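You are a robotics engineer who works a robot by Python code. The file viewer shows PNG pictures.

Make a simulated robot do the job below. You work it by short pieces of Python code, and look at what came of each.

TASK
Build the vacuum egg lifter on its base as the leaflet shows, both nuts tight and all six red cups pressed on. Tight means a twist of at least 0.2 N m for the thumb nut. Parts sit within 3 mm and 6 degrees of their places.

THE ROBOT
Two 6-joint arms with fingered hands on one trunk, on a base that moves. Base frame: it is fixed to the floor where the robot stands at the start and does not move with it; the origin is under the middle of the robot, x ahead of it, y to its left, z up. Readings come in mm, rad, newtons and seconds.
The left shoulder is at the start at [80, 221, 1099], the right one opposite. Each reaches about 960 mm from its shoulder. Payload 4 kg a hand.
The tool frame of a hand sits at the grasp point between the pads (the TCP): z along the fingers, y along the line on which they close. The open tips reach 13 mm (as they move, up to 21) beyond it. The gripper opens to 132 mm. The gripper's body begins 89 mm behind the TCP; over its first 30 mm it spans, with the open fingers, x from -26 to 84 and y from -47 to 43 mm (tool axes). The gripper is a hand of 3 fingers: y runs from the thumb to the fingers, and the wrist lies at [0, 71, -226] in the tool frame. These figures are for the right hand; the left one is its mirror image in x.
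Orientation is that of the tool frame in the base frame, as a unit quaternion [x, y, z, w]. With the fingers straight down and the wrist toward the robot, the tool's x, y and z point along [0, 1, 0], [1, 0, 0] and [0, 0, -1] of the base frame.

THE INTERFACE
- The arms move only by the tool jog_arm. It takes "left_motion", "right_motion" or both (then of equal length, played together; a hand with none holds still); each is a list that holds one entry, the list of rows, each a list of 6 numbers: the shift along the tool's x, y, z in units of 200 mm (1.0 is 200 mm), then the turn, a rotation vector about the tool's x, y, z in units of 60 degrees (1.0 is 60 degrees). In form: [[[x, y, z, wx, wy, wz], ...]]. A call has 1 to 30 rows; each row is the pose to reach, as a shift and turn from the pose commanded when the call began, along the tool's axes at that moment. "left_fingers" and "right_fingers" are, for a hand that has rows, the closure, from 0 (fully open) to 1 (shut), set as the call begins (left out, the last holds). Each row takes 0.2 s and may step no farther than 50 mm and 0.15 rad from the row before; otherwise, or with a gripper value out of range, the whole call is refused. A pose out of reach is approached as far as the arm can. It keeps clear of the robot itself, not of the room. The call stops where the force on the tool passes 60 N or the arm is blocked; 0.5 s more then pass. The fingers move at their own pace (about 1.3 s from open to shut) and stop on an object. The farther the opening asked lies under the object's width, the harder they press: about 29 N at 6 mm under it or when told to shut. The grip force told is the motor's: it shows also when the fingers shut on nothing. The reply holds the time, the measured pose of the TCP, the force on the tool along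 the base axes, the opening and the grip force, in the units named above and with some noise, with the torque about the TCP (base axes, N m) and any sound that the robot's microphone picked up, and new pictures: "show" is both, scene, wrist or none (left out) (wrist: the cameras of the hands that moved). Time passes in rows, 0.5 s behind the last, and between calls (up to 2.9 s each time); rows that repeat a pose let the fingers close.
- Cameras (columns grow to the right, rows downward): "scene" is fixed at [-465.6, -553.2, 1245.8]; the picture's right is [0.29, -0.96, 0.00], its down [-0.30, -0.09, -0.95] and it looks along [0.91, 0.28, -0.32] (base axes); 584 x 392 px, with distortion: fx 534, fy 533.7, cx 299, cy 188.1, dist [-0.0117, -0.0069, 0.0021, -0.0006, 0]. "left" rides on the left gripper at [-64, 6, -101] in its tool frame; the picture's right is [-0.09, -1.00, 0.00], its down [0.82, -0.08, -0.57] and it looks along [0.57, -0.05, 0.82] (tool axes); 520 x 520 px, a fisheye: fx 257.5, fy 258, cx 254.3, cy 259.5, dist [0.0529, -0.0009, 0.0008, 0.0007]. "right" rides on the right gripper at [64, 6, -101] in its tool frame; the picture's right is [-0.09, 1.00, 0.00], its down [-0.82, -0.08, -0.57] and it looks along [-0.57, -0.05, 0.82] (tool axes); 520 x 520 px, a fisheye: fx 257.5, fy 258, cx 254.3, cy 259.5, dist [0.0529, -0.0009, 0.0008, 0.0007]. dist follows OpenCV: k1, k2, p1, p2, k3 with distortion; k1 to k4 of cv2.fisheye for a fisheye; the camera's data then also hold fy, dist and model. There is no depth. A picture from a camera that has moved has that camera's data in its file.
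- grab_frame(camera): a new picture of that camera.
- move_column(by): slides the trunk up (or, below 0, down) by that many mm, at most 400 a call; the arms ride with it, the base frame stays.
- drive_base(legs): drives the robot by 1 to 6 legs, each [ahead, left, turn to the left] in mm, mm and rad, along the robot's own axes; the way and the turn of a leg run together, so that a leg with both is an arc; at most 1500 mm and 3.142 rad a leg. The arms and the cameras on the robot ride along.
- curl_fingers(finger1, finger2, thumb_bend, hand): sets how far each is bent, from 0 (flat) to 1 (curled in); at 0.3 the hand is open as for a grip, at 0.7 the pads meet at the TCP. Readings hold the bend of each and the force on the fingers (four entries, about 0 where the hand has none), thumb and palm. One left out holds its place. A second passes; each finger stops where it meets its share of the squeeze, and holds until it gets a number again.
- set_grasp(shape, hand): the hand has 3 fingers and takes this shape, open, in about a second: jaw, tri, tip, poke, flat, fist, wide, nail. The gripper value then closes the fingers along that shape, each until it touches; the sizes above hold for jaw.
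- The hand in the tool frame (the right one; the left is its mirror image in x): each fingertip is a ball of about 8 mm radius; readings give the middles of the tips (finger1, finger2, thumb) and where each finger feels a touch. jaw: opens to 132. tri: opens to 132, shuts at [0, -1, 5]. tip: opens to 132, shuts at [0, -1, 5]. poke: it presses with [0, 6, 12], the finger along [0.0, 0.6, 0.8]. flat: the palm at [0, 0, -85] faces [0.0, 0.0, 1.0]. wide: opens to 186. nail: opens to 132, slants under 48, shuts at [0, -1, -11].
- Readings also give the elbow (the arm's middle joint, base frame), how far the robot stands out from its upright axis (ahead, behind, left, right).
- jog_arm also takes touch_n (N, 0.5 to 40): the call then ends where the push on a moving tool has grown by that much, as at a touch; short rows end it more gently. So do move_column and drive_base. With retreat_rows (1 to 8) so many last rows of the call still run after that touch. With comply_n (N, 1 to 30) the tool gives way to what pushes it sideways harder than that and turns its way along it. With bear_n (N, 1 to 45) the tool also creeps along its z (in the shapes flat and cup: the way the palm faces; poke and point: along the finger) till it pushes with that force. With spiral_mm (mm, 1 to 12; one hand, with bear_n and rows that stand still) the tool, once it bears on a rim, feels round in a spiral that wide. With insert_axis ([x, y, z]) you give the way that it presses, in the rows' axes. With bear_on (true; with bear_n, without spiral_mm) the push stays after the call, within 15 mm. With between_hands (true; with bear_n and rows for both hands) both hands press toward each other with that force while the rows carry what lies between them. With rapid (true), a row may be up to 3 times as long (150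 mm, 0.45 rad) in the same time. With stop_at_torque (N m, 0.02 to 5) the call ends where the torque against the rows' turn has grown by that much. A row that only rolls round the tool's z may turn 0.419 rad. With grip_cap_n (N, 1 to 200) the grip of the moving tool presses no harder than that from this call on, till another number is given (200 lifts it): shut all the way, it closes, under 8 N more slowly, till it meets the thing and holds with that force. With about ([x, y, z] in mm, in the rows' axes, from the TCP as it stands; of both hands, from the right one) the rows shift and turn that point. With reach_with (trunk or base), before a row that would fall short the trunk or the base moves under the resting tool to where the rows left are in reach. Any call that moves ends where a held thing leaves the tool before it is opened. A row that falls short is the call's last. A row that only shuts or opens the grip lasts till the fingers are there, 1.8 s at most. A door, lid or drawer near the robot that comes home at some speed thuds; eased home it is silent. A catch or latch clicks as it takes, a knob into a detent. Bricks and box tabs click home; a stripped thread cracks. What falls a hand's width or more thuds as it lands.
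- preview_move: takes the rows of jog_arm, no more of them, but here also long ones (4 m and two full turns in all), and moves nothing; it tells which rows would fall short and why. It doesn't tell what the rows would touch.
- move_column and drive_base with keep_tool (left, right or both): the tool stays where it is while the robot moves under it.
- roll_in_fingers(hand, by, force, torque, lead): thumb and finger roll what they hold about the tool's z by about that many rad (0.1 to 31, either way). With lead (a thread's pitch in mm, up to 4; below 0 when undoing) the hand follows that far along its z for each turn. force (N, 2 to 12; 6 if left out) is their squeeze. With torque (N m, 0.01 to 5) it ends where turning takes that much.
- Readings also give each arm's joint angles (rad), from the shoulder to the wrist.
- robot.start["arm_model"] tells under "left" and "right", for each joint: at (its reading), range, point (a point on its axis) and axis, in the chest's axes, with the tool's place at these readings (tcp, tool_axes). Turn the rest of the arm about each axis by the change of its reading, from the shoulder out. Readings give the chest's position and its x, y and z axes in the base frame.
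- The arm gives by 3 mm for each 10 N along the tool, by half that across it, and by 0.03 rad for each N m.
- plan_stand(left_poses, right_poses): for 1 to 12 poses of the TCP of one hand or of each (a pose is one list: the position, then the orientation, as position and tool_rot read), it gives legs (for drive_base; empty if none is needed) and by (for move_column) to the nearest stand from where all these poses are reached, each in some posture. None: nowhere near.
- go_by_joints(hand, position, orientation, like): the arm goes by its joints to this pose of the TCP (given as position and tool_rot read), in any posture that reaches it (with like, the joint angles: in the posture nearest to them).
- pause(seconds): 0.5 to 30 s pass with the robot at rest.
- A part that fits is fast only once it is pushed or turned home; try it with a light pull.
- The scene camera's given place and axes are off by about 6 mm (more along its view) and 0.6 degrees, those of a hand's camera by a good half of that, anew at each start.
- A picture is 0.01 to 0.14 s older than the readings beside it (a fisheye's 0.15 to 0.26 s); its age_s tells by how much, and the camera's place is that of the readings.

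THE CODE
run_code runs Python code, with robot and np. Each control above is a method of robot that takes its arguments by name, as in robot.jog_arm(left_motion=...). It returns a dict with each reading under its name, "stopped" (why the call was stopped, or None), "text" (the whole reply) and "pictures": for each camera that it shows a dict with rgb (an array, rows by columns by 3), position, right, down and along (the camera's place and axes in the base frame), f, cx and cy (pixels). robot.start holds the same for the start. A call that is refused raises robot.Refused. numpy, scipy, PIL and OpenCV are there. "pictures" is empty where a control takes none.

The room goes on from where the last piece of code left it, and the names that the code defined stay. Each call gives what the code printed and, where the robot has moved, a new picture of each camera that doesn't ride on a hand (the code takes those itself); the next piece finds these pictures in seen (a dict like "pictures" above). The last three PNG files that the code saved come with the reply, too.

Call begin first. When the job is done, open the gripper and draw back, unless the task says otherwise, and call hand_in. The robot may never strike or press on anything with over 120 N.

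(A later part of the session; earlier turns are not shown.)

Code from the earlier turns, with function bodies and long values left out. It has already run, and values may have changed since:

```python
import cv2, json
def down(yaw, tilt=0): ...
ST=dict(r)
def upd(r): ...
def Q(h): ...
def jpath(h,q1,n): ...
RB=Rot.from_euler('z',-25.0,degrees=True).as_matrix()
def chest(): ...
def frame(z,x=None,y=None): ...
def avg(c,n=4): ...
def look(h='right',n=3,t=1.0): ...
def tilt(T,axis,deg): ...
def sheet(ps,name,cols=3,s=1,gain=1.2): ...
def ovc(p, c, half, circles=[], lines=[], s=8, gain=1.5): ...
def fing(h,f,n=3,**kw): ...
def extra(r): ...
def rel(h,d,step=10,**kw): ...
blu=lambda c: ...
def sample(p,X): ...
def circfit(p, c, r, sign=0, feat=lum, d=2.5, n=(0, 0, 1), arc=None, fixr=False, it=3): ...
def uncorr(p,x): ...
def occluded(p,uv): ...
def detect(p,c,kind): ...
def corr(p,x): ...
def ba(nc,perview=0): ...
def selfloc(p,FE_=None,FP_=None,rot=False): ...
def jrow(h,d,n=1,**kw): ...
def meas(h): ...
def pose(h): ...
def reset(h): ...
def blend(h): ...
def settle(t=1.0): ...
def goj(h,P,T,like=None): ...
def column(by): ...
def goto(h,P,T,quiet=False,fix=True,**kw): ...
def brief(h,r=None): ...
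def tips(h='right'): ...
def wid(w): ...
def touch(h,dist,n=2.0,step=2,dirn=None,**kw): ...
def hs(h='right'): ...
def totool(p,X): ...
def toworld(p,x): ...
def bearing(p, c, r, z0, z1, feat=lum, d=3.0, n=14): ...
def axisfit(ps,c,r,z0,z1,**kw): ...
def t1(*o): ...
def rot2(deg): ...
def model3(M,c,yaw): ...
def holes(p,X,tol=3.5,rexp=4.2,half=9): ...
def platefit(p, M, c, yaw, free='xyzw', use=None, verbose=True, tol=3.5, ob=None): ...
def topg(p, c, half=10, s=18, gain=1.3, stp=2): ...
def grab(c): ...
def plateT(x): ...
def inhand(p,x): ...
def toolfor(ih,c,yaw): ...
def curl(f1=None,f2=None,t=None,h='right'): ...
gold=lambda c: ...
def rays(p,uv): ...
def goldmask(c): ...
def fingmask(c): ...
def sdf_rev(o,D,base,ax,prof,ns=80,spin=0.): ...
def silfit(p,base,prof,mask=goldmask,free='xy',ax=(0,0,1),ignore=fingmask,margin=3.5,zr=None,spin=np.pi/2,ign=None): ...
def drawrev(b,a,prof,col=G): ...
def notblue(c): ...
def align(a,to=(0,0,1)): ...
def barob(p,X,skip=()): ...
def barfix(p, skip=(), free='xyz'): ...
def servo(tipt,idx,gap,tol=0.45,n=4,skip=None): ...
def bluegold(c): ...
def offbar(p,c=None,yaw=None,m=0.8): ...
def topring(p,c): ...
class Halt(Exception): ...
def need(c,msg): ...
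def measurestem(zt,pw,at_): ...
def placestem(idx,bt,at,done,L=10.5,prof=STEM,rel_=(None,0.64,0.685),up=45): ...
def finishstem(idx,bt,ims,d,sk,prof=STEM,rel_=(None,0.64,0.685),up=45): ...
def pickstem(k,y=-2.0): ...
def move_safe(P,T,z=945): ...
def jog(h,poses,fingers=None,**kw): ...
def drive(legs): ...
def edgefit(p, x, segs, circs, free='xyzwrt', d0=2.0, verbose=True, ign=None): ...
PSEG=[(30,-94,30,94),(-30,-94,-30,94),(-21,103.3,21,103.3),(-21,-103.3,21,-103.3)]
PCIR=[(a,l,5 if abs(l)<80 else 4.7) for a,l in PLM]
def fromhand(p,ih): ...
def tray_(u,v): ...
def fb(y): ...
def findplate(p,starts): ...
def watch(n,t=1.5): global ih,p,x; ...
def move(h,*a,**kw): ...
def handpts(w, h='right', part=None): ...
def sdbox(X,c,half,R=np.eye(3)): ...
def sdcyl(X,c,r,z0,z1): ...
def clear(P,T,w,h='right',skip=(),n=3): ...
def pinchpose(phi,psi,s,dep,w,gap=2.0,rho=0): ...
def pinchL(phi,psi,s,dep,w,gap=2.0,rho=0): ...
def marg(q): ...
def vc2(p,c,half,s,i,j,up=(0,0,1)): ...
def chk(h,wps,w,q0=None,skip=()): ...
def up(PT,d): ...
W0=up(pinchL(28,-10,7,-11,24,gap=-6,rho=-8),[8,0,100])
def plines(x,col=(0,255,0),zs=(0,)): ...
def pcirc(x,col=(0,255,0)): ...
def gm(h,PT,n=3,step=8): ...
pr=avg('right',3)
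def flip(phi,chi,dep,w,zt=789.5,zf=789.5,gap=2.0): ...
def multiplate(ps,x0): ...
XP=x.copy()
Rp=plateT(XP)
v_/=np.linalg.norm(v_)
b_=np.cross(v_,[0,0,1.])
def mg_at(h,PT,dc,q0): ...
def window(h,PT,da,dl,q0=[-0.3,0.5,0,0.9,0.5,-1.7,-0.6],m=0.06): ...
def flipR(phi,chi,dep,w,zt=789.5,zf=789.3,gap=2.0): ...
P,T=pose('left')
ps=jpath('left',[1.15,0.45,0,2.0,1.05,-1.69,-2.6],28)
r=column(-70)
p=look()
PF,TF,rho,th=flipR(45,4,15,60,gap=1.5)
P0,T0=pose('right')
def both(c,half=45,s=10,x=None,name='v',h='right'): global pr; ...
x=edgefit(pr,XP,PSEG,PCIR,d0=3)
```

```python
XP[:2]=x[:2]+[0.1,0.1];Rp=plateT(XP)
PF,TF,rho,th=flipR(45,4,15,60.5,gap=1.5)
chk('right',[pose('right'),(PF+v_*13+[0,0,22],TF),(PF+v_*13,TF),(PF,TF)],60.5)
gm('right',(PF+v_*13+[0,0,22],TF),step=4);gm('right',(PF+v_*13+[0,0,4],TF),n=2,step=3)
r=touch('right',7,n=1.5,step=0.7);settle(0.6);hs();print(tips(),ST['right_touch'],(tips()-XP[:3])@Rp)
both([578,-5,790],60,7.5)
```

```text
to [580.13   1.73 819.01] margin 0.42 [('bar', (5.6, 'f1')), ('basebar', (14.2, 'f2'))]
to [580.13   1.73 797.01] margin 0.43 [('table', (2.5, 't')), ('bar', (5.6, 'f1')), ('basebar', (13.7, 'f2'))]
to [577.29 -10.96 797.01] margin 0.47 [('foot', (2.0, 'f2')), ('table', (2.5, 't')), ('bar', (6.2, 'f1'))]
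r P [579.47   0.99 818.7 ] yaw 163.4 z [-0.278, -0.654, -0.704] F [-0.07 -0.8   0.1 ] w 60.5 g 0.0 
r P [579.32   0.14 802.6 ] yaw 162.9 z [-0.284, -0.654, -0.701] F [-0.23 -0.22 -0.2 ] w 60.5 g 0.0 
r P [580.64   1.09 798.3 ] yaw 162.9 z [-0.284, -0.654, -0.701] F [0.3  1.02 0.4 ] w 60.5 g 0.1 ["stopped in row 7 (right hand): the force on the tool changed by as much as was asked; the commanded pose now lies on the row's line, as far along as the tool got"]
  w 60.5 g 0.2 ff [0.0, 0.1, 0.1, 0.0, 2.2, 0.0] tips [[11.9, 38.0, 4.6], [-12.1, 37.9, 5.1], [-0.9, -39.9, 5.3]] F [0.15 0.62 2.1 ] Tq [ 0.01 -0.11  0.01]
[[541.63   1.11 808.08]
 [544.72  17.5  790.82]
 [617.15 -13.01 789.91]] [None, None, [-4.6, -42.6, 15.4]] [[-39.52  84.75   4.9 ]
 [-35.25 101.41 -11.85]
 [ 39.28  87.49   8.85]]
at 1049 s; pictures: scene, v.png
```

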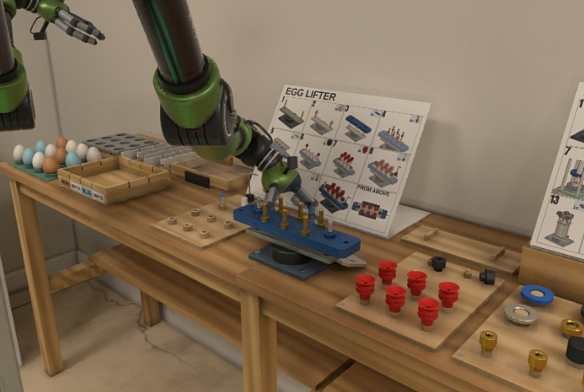

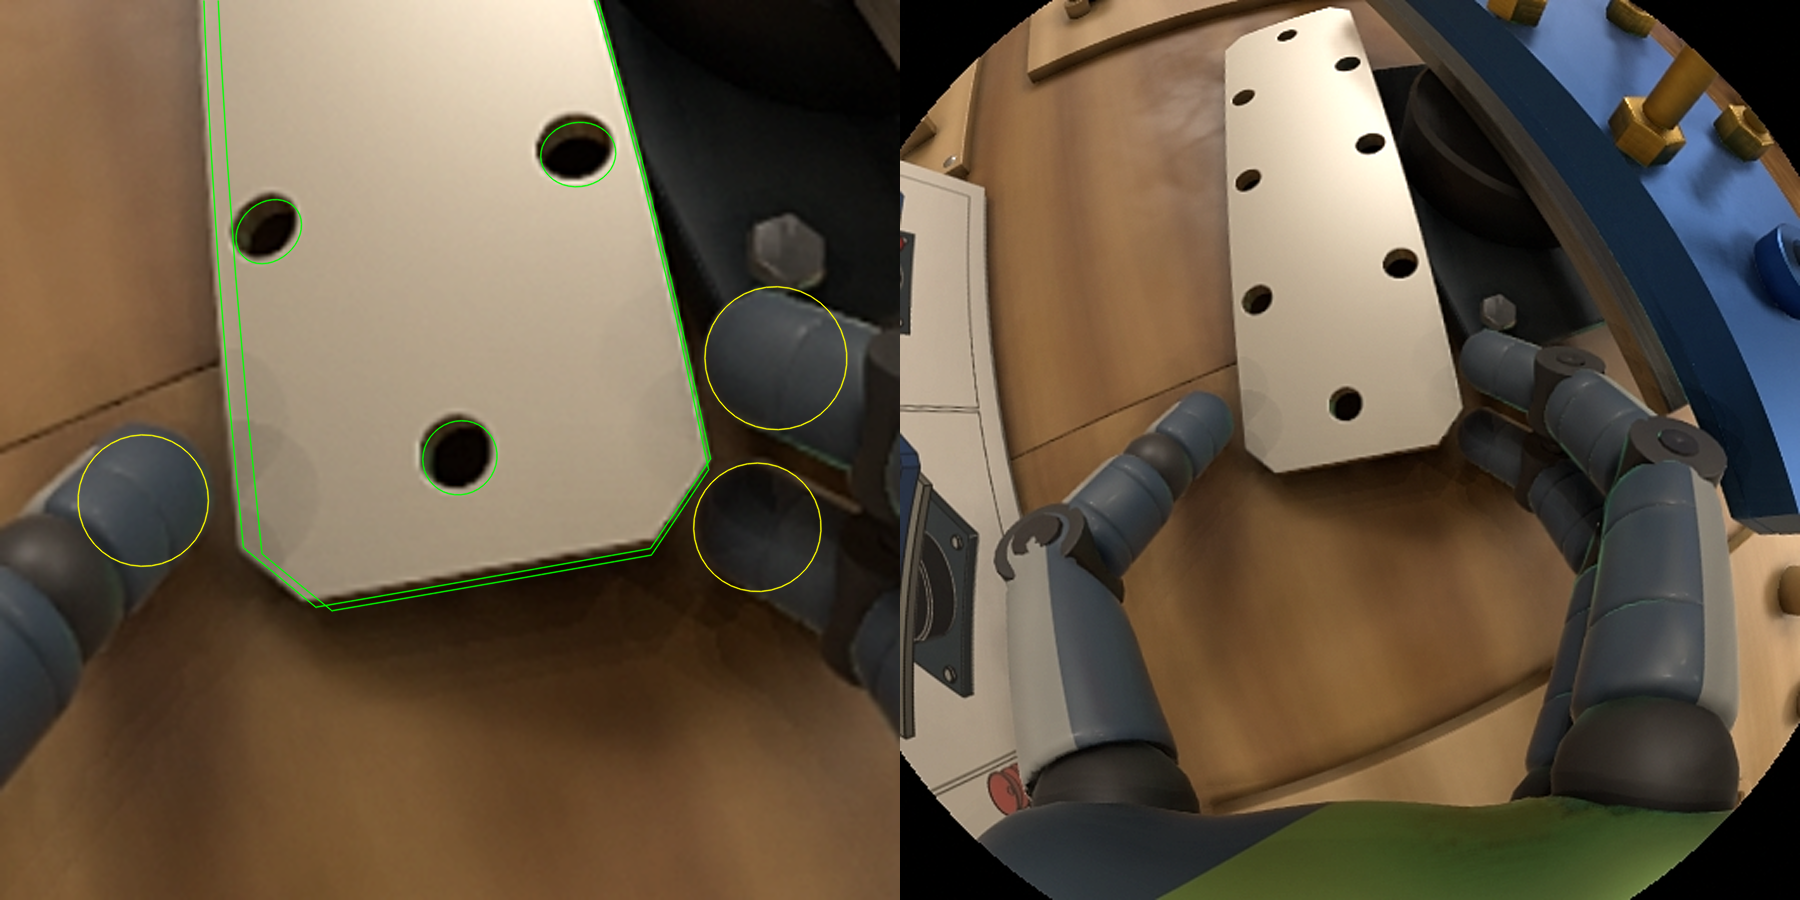

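```python
P,T=pose('right');ax=np.cross(T[:,1],[0,0,1.]);ax/=np.linalg.norm(ax)
T1=tilt(T,ax,-1.5);print((T1-T)@[0,-40,4],(T1-T)@[-12,38,5])
P1=P-b_*1.4+[0,0,0.2]
gm('right',(P1,T1),n=3,step=2);hs();print(tips(),ST['right_touch'],(tips()-XP[:3])@Rp)
gm('right',(P1-v_*13,T1),n=2,step=2);hs();print(tips(),ST['right_touch'],(tips()-XP[:3])@Rp)
both([578,-5,790],60,7.5);x=edgefit(pr,XP,PSEG,PCIR,d0=3)
```

```text
[ 0.17 -0.05  1.03] [ 0.21 -0.06 -1.02]
r P [578.73   1.64 798.5 ] yaw 163.0 z [-0.264, -0.655, -0.708] F [-0.31 -0.04 -0.2 ] w 61.3 g 0.1 
  w 61.3 g 0.1 ff [0.0, 0.0, 0.0, 0.1, 0.0, 0.0] tips [[11.9, 38.0, 4.6], [-12.1, 37.9, 5.1], [0.4, -40.3, 4.0]] F [-0.31 -0.04 -0.2 ] Tq [ 0.    0.02 -0.01]
[[539.79   1.42 807.08]
 [543.32  17.75 789.84]
 [616.27 -12.95 792.7 ]] [None, None, [-4.6, -42.6, 15.4]] [[-41.04  84.65   3.43]
 [-36.35 101.34 -13.19]
 [ 37.67  87.36  11.29]]
r P [575.26 -10.8  800.1 ] yaw 163.0 z [-0.269, -0.66, -0.701] F [ 1.81  0.62 -1.  ] w 60.9 g 0.1 
  w 60.9 g 0.1 ff [0.0, 1.7, 0.0, 0.0, 0.1, 0.0] tips [[11.9, 38.0, 4.6], [-12.1, 37.9, 5.1], [0.4, -40.3, 4.0]] F [ 1.81  0.62 -1.  ] Tq [ 0.   -0.1  -0.06]
[[536.85 -11.14 807.82]
 [540.32   5.12 790.5 ]
 [613.29 -25.55 793.23]] [None, [-7.6, 39.4, 12.9], None] [[-41.36  71.76   4.12]
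 [-36.7   88.36 -12.58]
 [ 37.37  74.4   11.77]]
edge [559.1  -90.59 793.66 -12.52  16.22   3.72] 264 med 0.13
at 1053 s; pictures: scene, v.png
```

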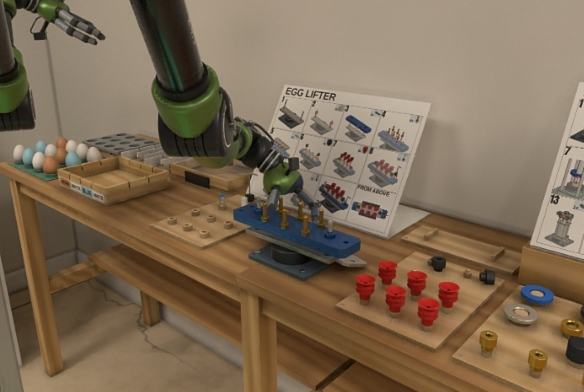

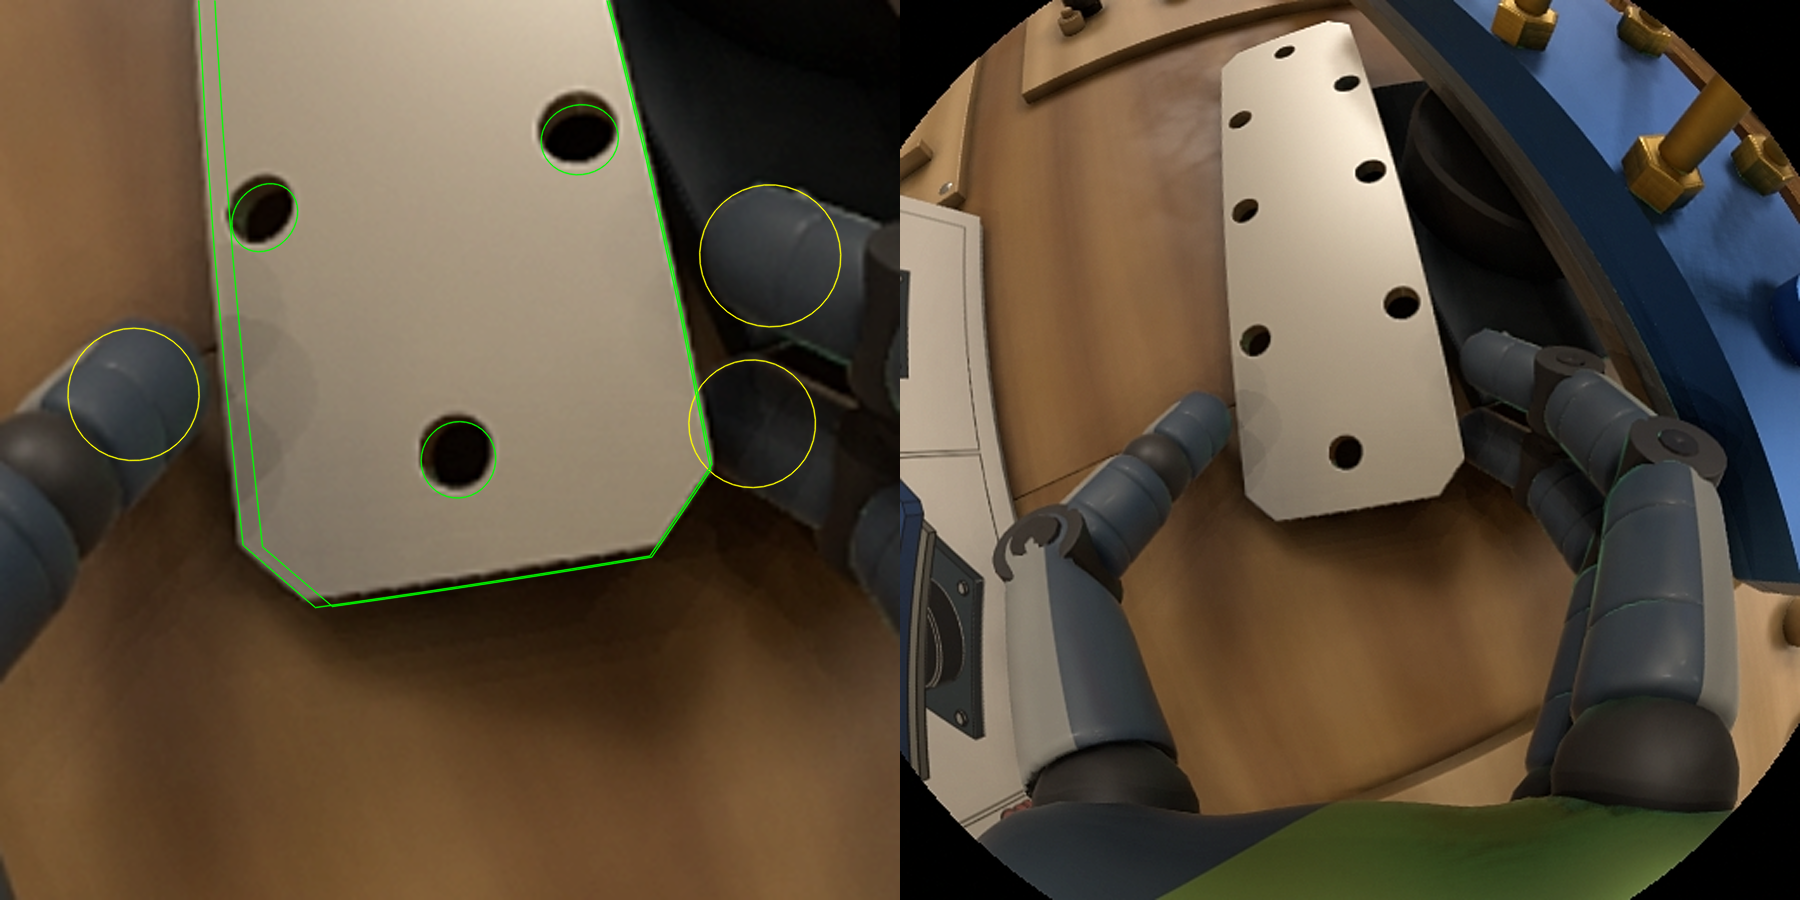

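```python
print([k for k in ST if k.startswith('right')])
P,T=pose('right');ax=np.cross(T[:,1],[0,0,1.]);ax/=np.linalg.norm(ax)
T1=tilt(T,ax,1.1);P1=P+b_*0.8+v_*0.5+[0,0,-1.5]
move('right',P1,T1,quiet=True);settle(0.6);hs();print(tips(),ST['right_touch'])
def ft(y): return 0.7-(y-9)/165.
curl(None,None,ft(36));hs();print(tips())
curl(None,fb(32),None);hs();print(tips(),ST['right_touch'])
both([578,-5,790],60,7.5);x=edgefit(pr,XP,PSEG,PCIR,d0=4)
```

```text
['right_position', 'right_tool_rot', 'right_wrist_force', 'right_torque', 'right_width', 'right_gripper_force', 'right_shape', 'right_bend', 'right_finger forces', 'right_fingertips', 'right_joint angles', 'right_elbow', 'right hand out of reach, approached as far as the arm can', "right joints allow a turn about the tool's z of", 'right_mean force', 'right_touch', 'right_still pressing with']
  w 61.2 g 0.1 ff [0.0, 2.0, 0.0, 0.0, 0.1, 0.0] tips [[11.9, 38.0, 4.6], [-11.7, 37.4, 6.7], [0.4, -40.3, 4.0]] F [2.12 0.66 0.6 ] Tq [ 0.02  0.01 -0.07]
[[537.82 -10.87 807.47]
 [540.91   4.02 789.29]
 [613.96 -25.13 791.28]] [None, [-7.3, 40.8, 12.4], None]
  w 61.5 g 0.8 ff [0.0, 1.9, 0.1, 0.1, 0.0, 0.0] tips [[11.9, 38.0, 4.6], [-12.1, 38.1, 3.9], [-0.5, -37.5, 5.1]] F [ 2.05 -0.15  0.8 ] Tq [ 0.03 -0.01 -0.03]
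[[537.82 -10.87 807.47]
 [541.08   6.34 791.04]
 [611.11 -24.41 790.18]]
  w 61.4 g 0.5 ff [0.0, 0.3, 0.1, 0.1, 0.0, 0.0] tips [[11.9, 38.0, 4.6], [-12.4, 33.2, 5.2], [-0.2, -36.9, 4.6]] F [-0.51  0.86 -0.1 ] Tq [-0.02  0.    0.01]
[[537.82 -10.87 807.47]
 [545.41   4.28 789.39]
 [610.64 -24.12 790.81]] [None, [-6.6, 41.0, 12.4], None]
edge [558.94 -90.33 793.17 -12.86  16.13   3.81] 262 med 0.12
at 1057 s; pictures: scene, v.png
```

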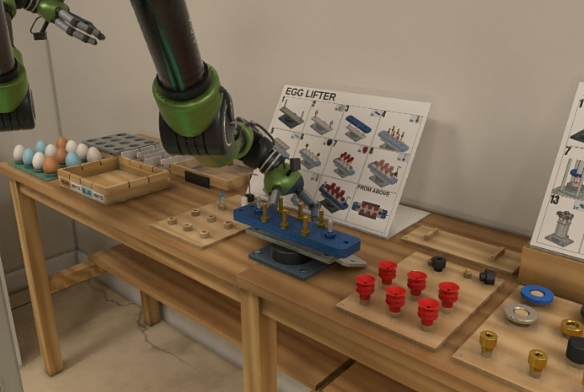

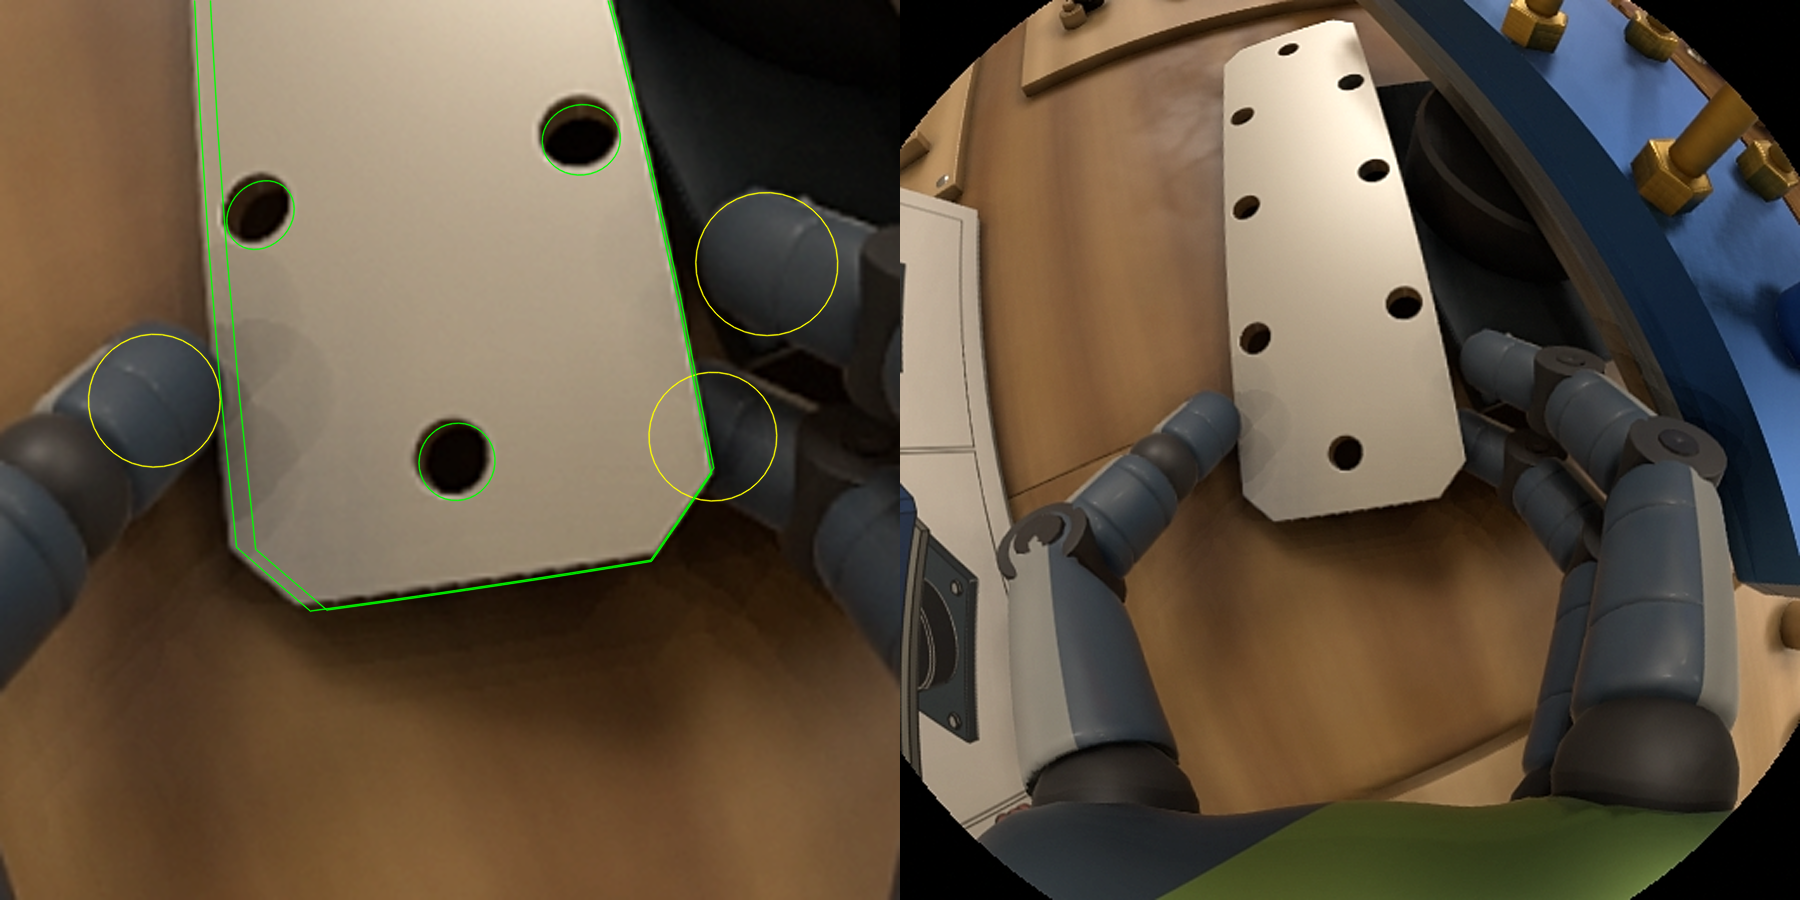

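```python
curl(None,fb(27),ft(34.5));hs();print(tips(),ST['right_touch'])
curl(None,fb(21),None);hs();print(tips(),ST['right_touch'])
pr=avg('right',2);x=findplate(pr,[XP+[d,0,dz,dw,dr,0] for d,dz,dw,dr in ((1,1,0,3),(2,3,-1,6),(3,4,-1,9))]);both([578,-5,790],60,7.5,x)
```

```text
w 58.8 g 1.3 ff [0.0, 1.3, 0.0, 0.1, 2.0, 0.0] tips [[11.9, 38.0, 4.6], [-11.3, 27.6, 4.3], [-0.2, -35.2, 4.3]] F [0.01 0.45 0.7 ] Tq [-0.02 -0.07  0.02]
[[537.82 -10.87 807.47]
 [550.85   2.48 790.19]
 [609.11 -23.43 791.2 ]] [None, [-8.1, 29.3, -5.3], [-5.2, -32.1, 9.1]]
  w 57.7 g 2.7 ff [0.1, 4.0, 0.0, 0.0, 1.7, 0.1] tips [[11.9, 38.0, 4.6], [-12.1, 24.9, 6.3], [-0.3, -35.0, 2.6]] F [-0.53  0.19  4.5 ] Tq [-0.    0.03  0.02]
[[537.82 -10.87 807.47]
 [552.96   0.95 787.93]
 [609.41 -22.19 792.35]] [None, [-12.9, 25.3, 9.2], [-4.8, -31.6, 8.7]]
edge [561.21 -91.2  794.52 -13.66  19.03   4.8 ] 259 med 0.13
score 274.98026
at 1059 s; pictures: scene, v.png
```

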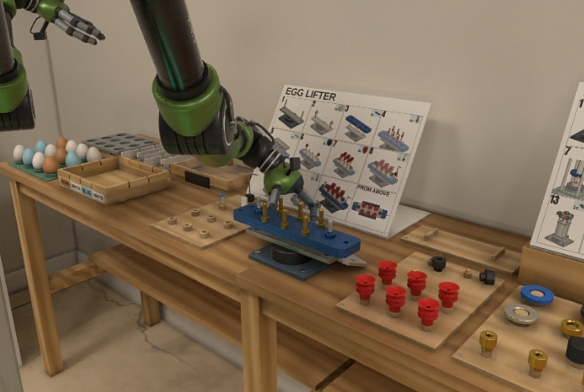

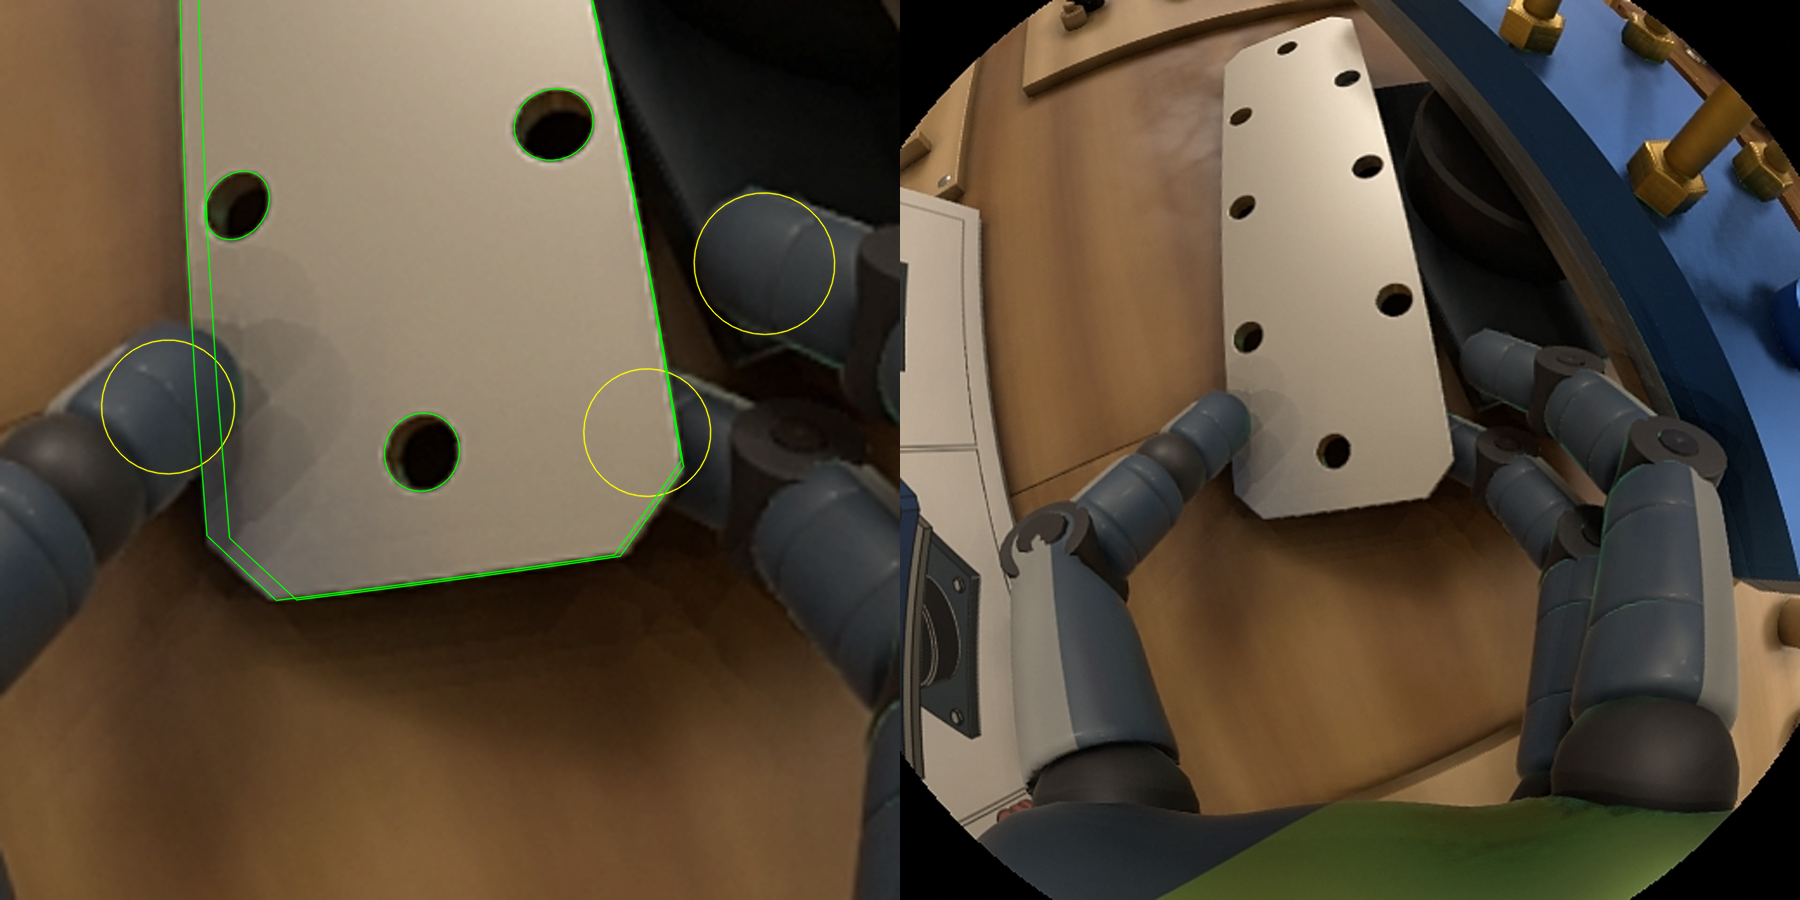

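```python
def st(): 
    hs();print(tips()[:,2],ST['right_touch'])
P,T=pose('right');ax=np.cross(T[:,1],[0,0,1.]);ax/=np.linalg.norm(ax)
move('right',P+[0,0,1.2],tilt(T,ax,0.8),quiet=True);settle(0.5);st()
curl(None,fb(16),None);st()
rel('right',[0,0,1.0],quiet=True);settle(0.5)
curl(None,fb(9),None);st()
pr=avg('right',2);x=findplate(pr,[x+[d,0,dz,dw,dr,0] for d,dz,dw,dr in ((1,1,0,3),(2,3,-1,6),(3,4,-1,10),(4,6,-1,15))]);both([578,-5,790],60,7.5,x)
```

```text
w 58.2 g 1.2 ff [0.0, 0.8, 0.0, 0.0, 0.9, 0.0] tips [[11.9, 38.0, 4.6], [-12.4, 23.3, 5.8], [0.0, -33.3, 3.2]] F [ 0.13 -0.27  0.1 ] Tq [-0.02 -0.03  0.05]
[809.26 789.58 793.42] [None, [-8.2, 26.9, -6.4], [-5.4, -31.9, 9.5]]
  w 59.4 g 0.9 ff [0.0, 0.9, 0.0, 0.0, 1.6, 0.0] tips [[11.9, 38.0, 4.6], [-12.8, 21.8, 5.9], [0.1, -34.9, 5.1]] F [-0.74  0.65  0.8 ] Tq [-0.06 -0.04  0.04]
[809.26 789.05 791.97] [None, [-8.9, 26.1, -6.7], [-4.5, -33.0, 10.5]]
  w 59.2 g 1.7 ff [0.0, 1.2, 0.1, 0.0, 1.7, 0.0] tips [[11.9, 38.0, 4.6], [-11.2, 20.5, 8.1], [0.3, -34.8, 4.5]] F [0.21 1.2  0.6 ] Tq [-0.04 -0.06  0.03]
[810.22 789.44 793.54] [None, [-8.5, 24.8, -6.3], [-4.8, -34.0, 9.9]]
edge [563.   -91.4  795.65 -14.97  20.83   5.62] 259 med 0.15
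score 275.88763
at 1063 s; pictures: scene, v.png
```

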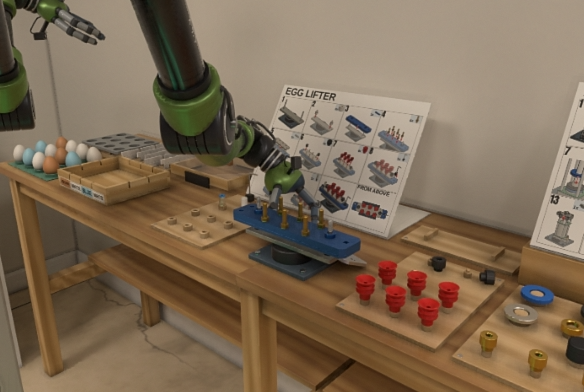

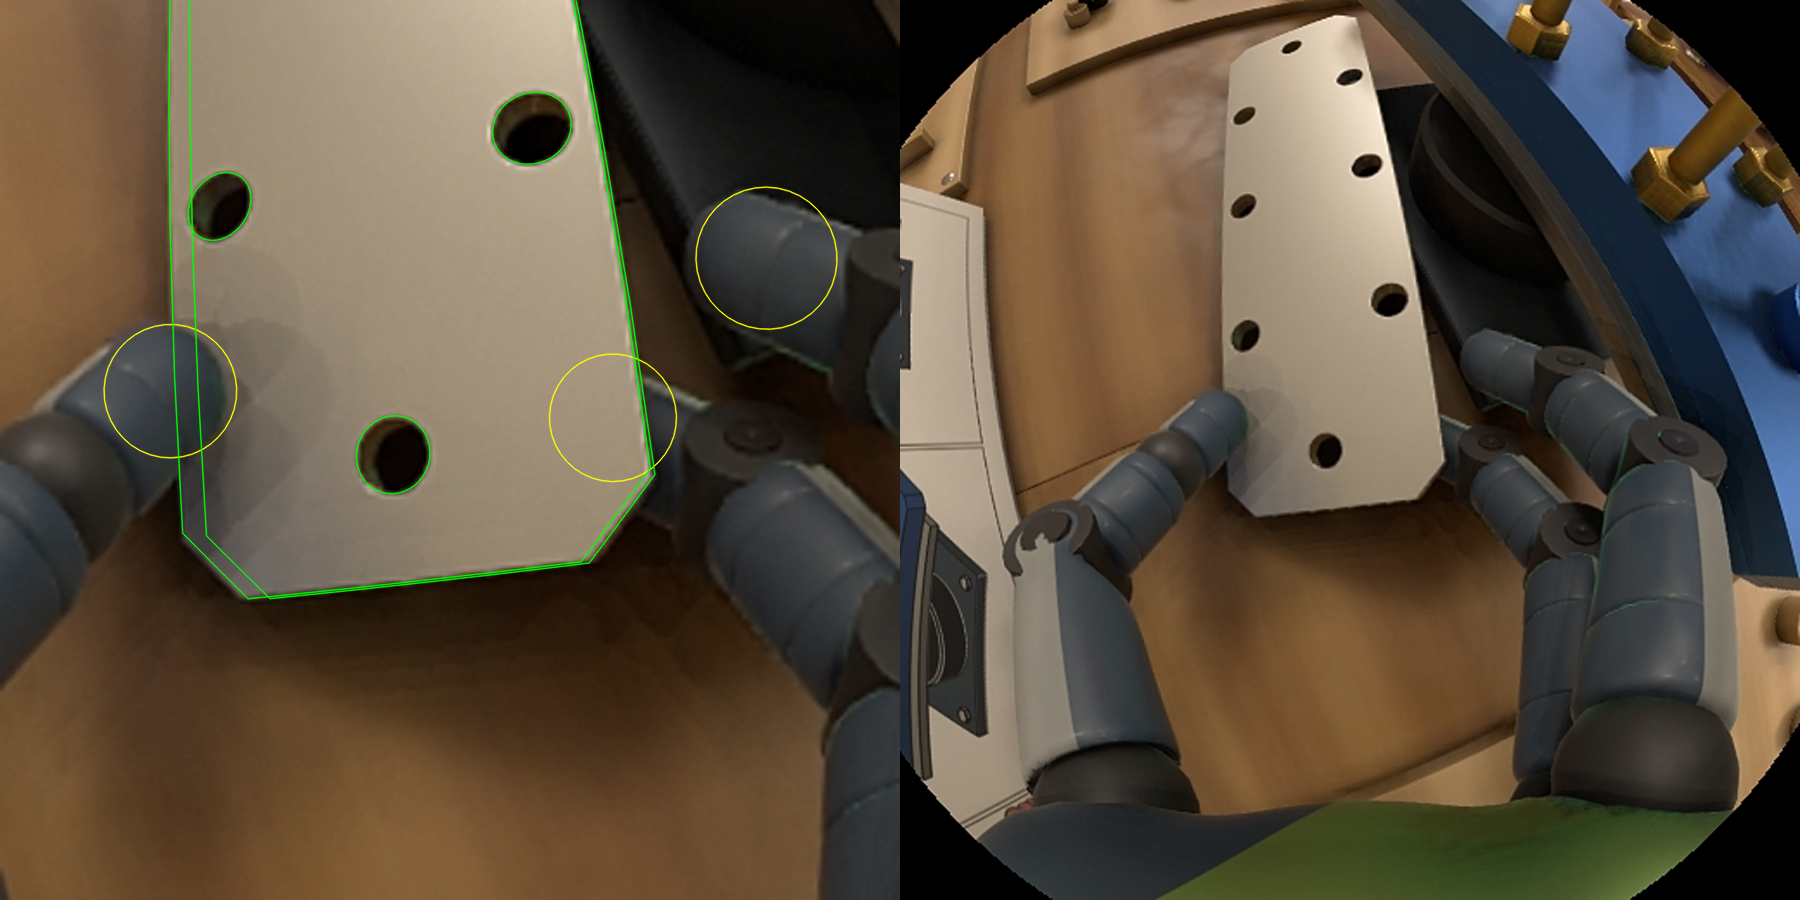

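```python
upd(robot.jog_arm(right_motion=[[[0,0,0,0,0,0]]],grip_cap_n=14));st()
curl(None,fb(12),None);st()
pr=avg('right',2);x=findplate(pr,[x+[d,0,dz,dw,dr,0] for d,dz,dw,dr in ((0,0,0,0),(1,1,0,3),(2,3,-1,6),(3,4,-1,10),(4,6,-1,15))]);both([578,-5,790],60,7.5,x)
```

```text
w 59.8 g 2.4 ff [0.0, 1.2, 0.0, 0.0, 3.1, 0.1] tips [[11.9, 38.0, 4.6], [-11.2, 20.5, 8.1], [-0.6, -35.7, 5.2]] F [1.91 1.11 1.4 ] Tq [-0.03 -0.13  0.07]
[810.22 789.44 792.31] [None, [-7.5, 21.3, -2.6], [-4.9, -34.7, 9.7]]
  w 60.7 g 2.6 ff [0.0, 1.3, 0.0, 0.1, 3.7, 0.0] tips [[11.9, 38.0, 4.6], [-12.4, 10.9, 4.8], [-0.8, -37.5, 5.3]] F [1.36 0.63 3.1 ] Tq [-0.04 -0.12  0.06]
[810.22 789.77 791.88] [None, [-6.0, 19.5, -10.1], [-4.7, -34.2, 8.6]]
edge [564.94 -92.17 796.72 -16.76  23.88   7.19] 256 med 0.15
score 273.6414
at 1066 s; pictures: scene, v.png
```

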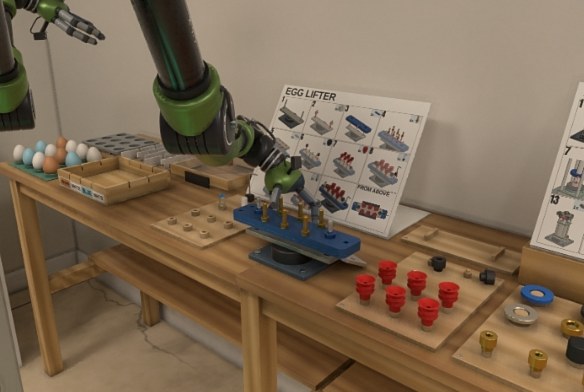

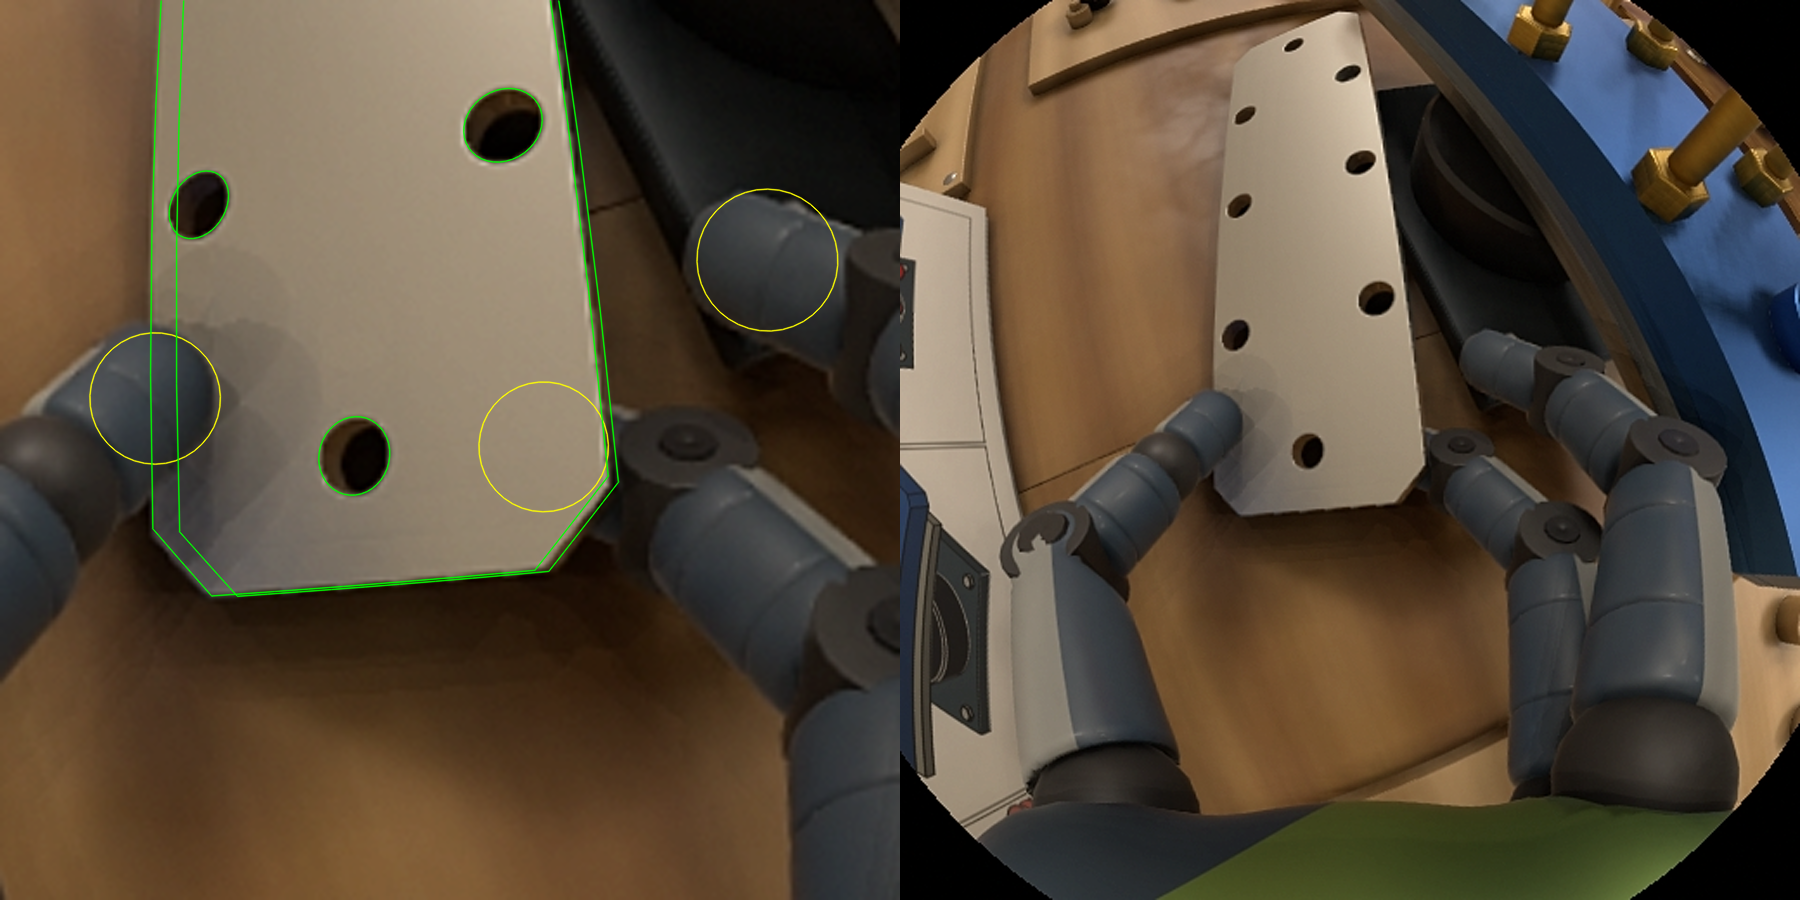

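```python
def track(steps=((0,0,0,0),(0,1,0,4),(0,3,0,8),(-1,4,1,13),(-2,6,1,20))):
    global x,pr
    pr=avg('right',2);x=findplate(pr,[x+[d,0,dz,dw,dr,dr*0.28] for d,dz,dw,dr in steps])
curl(None,fb(10),ft(31));st()
curl(None,None,ft(25));st()
track();both([578,-5,795],60,7.5,x)
```

```text
w 64.3 g 0.4 ff [0.1, 0.8, 0.0, 0.1, 0.5, 0.0] tips [[11.9, 38.0, 4.6], [-11.5, 11.7, 4.7], [0.1, -39.8, 4.2]] F [ 0.48 -0.33 -0.2 ] Tq [-0.03 -0.06  0.01]
[810.22 790.57 793.02] [None, [-6.7, 21.9, -10.2], [-5.2, -36.6, 10.2]]
  w 50.9 g 1.2 ff [0.0, 1.1, 0.0, 0.1, 1.8, 0.0] tips [[11.9, 38.0, 4.6], [-11.7, 10.1, 4.1], [-0.5, -27.2, 5.2]] F [1.   0.69 0.4 ] Tq [-0.02 -0.04  0.04]
[810.22 790.66 793.38] [None, [-6.4, 23.1, -14.8], [-3.8, -25.1, 10.8]]
edge [564.6  -96.14 800.87 -10.66  33.94   6.37] 219 med 0.15
score 288.12726
at 1068 s; pictures: scene, v.png
```

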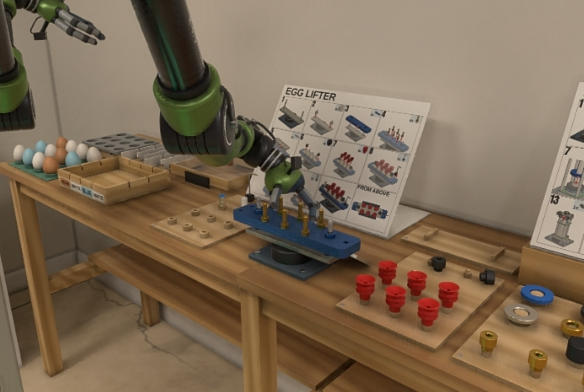

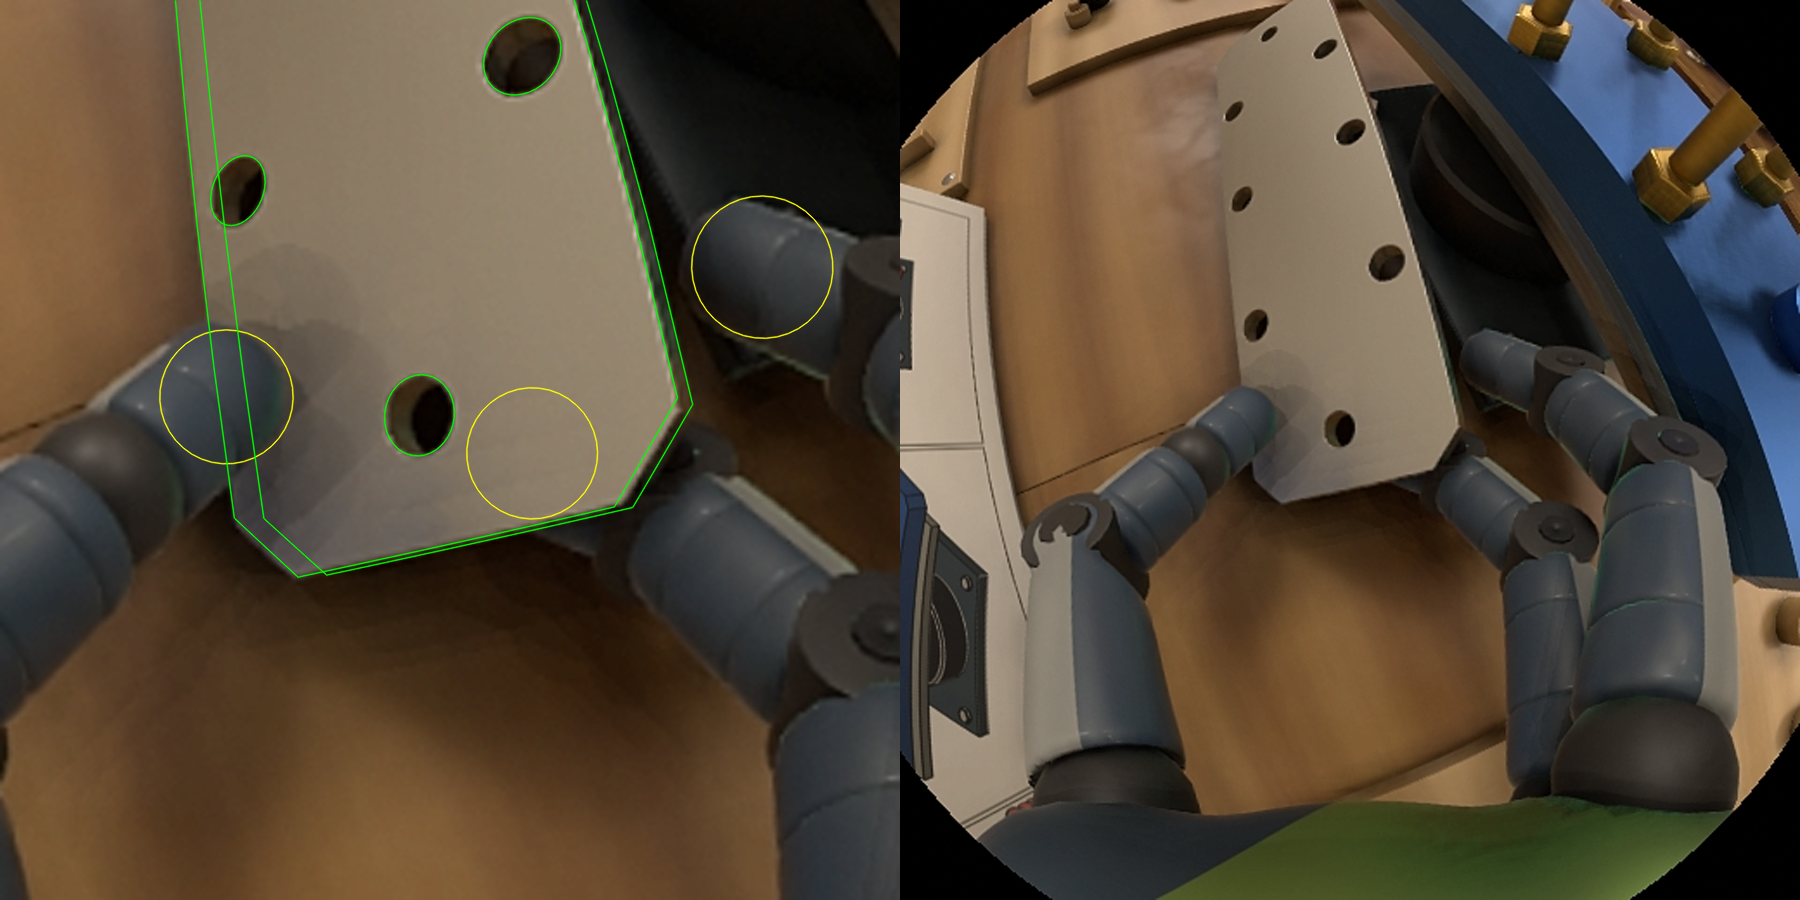

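```python
print((tips()-x[:3])@plateT(x))
curl(fb(28),None,None);st()
curl(fb(19),None,None);st()
track();print((tips()-x[:3])@plateT(x));both([578,-5,800],60,7.5,x)
```

```text
[[-39.67  78.8  -15.93]
 [ -5.98  92.94 -16.47]
 [ 22.74  80.24   6.59]]
  w 45.5 g 1.0 ff [0.4, 0.5, 0.1, 0.0, 1.7, 0.0] tips [[12.9, 34.0, 5.8], [-11.9, 13.1, 5.6], [0.3, -25.1, 4.3]] F [0.86 0.29 0.2 ] Tq [-0.06 -0.07  0.02]
[809.61 789.82 794.82] [None, [-6.0, 24.9, -13.2], [-4.2, -23.6, 11.5]]
  w 35.3 g 1.4 ff [0.9, 0.1, 0.0, 0.0, 2.0, 0.0] tips [[12.8, 22.4, 7.0], [-10.7, 10.6, 5.5], [-0.1, -25.9, 3.8]] F [ 0.18 -0.14  1.8 ] Tq [-0.01 -0.05  0.02]
[807.33 790.44 794.79] [[14.4, 26.0, -5.8], None, [-3.9, -21.9, 10.3]]
edge [566.04 -96.53 803.08  -9.53  39.65   6.61] 216 med 0.15
score 292.08194
[[-23.14  75.49 -13.93]
 [ -3.05  91.74 -19.04]
 [ 21.77  80.77   7.62]]
at 1071 s; pictures: scene, v.png
```

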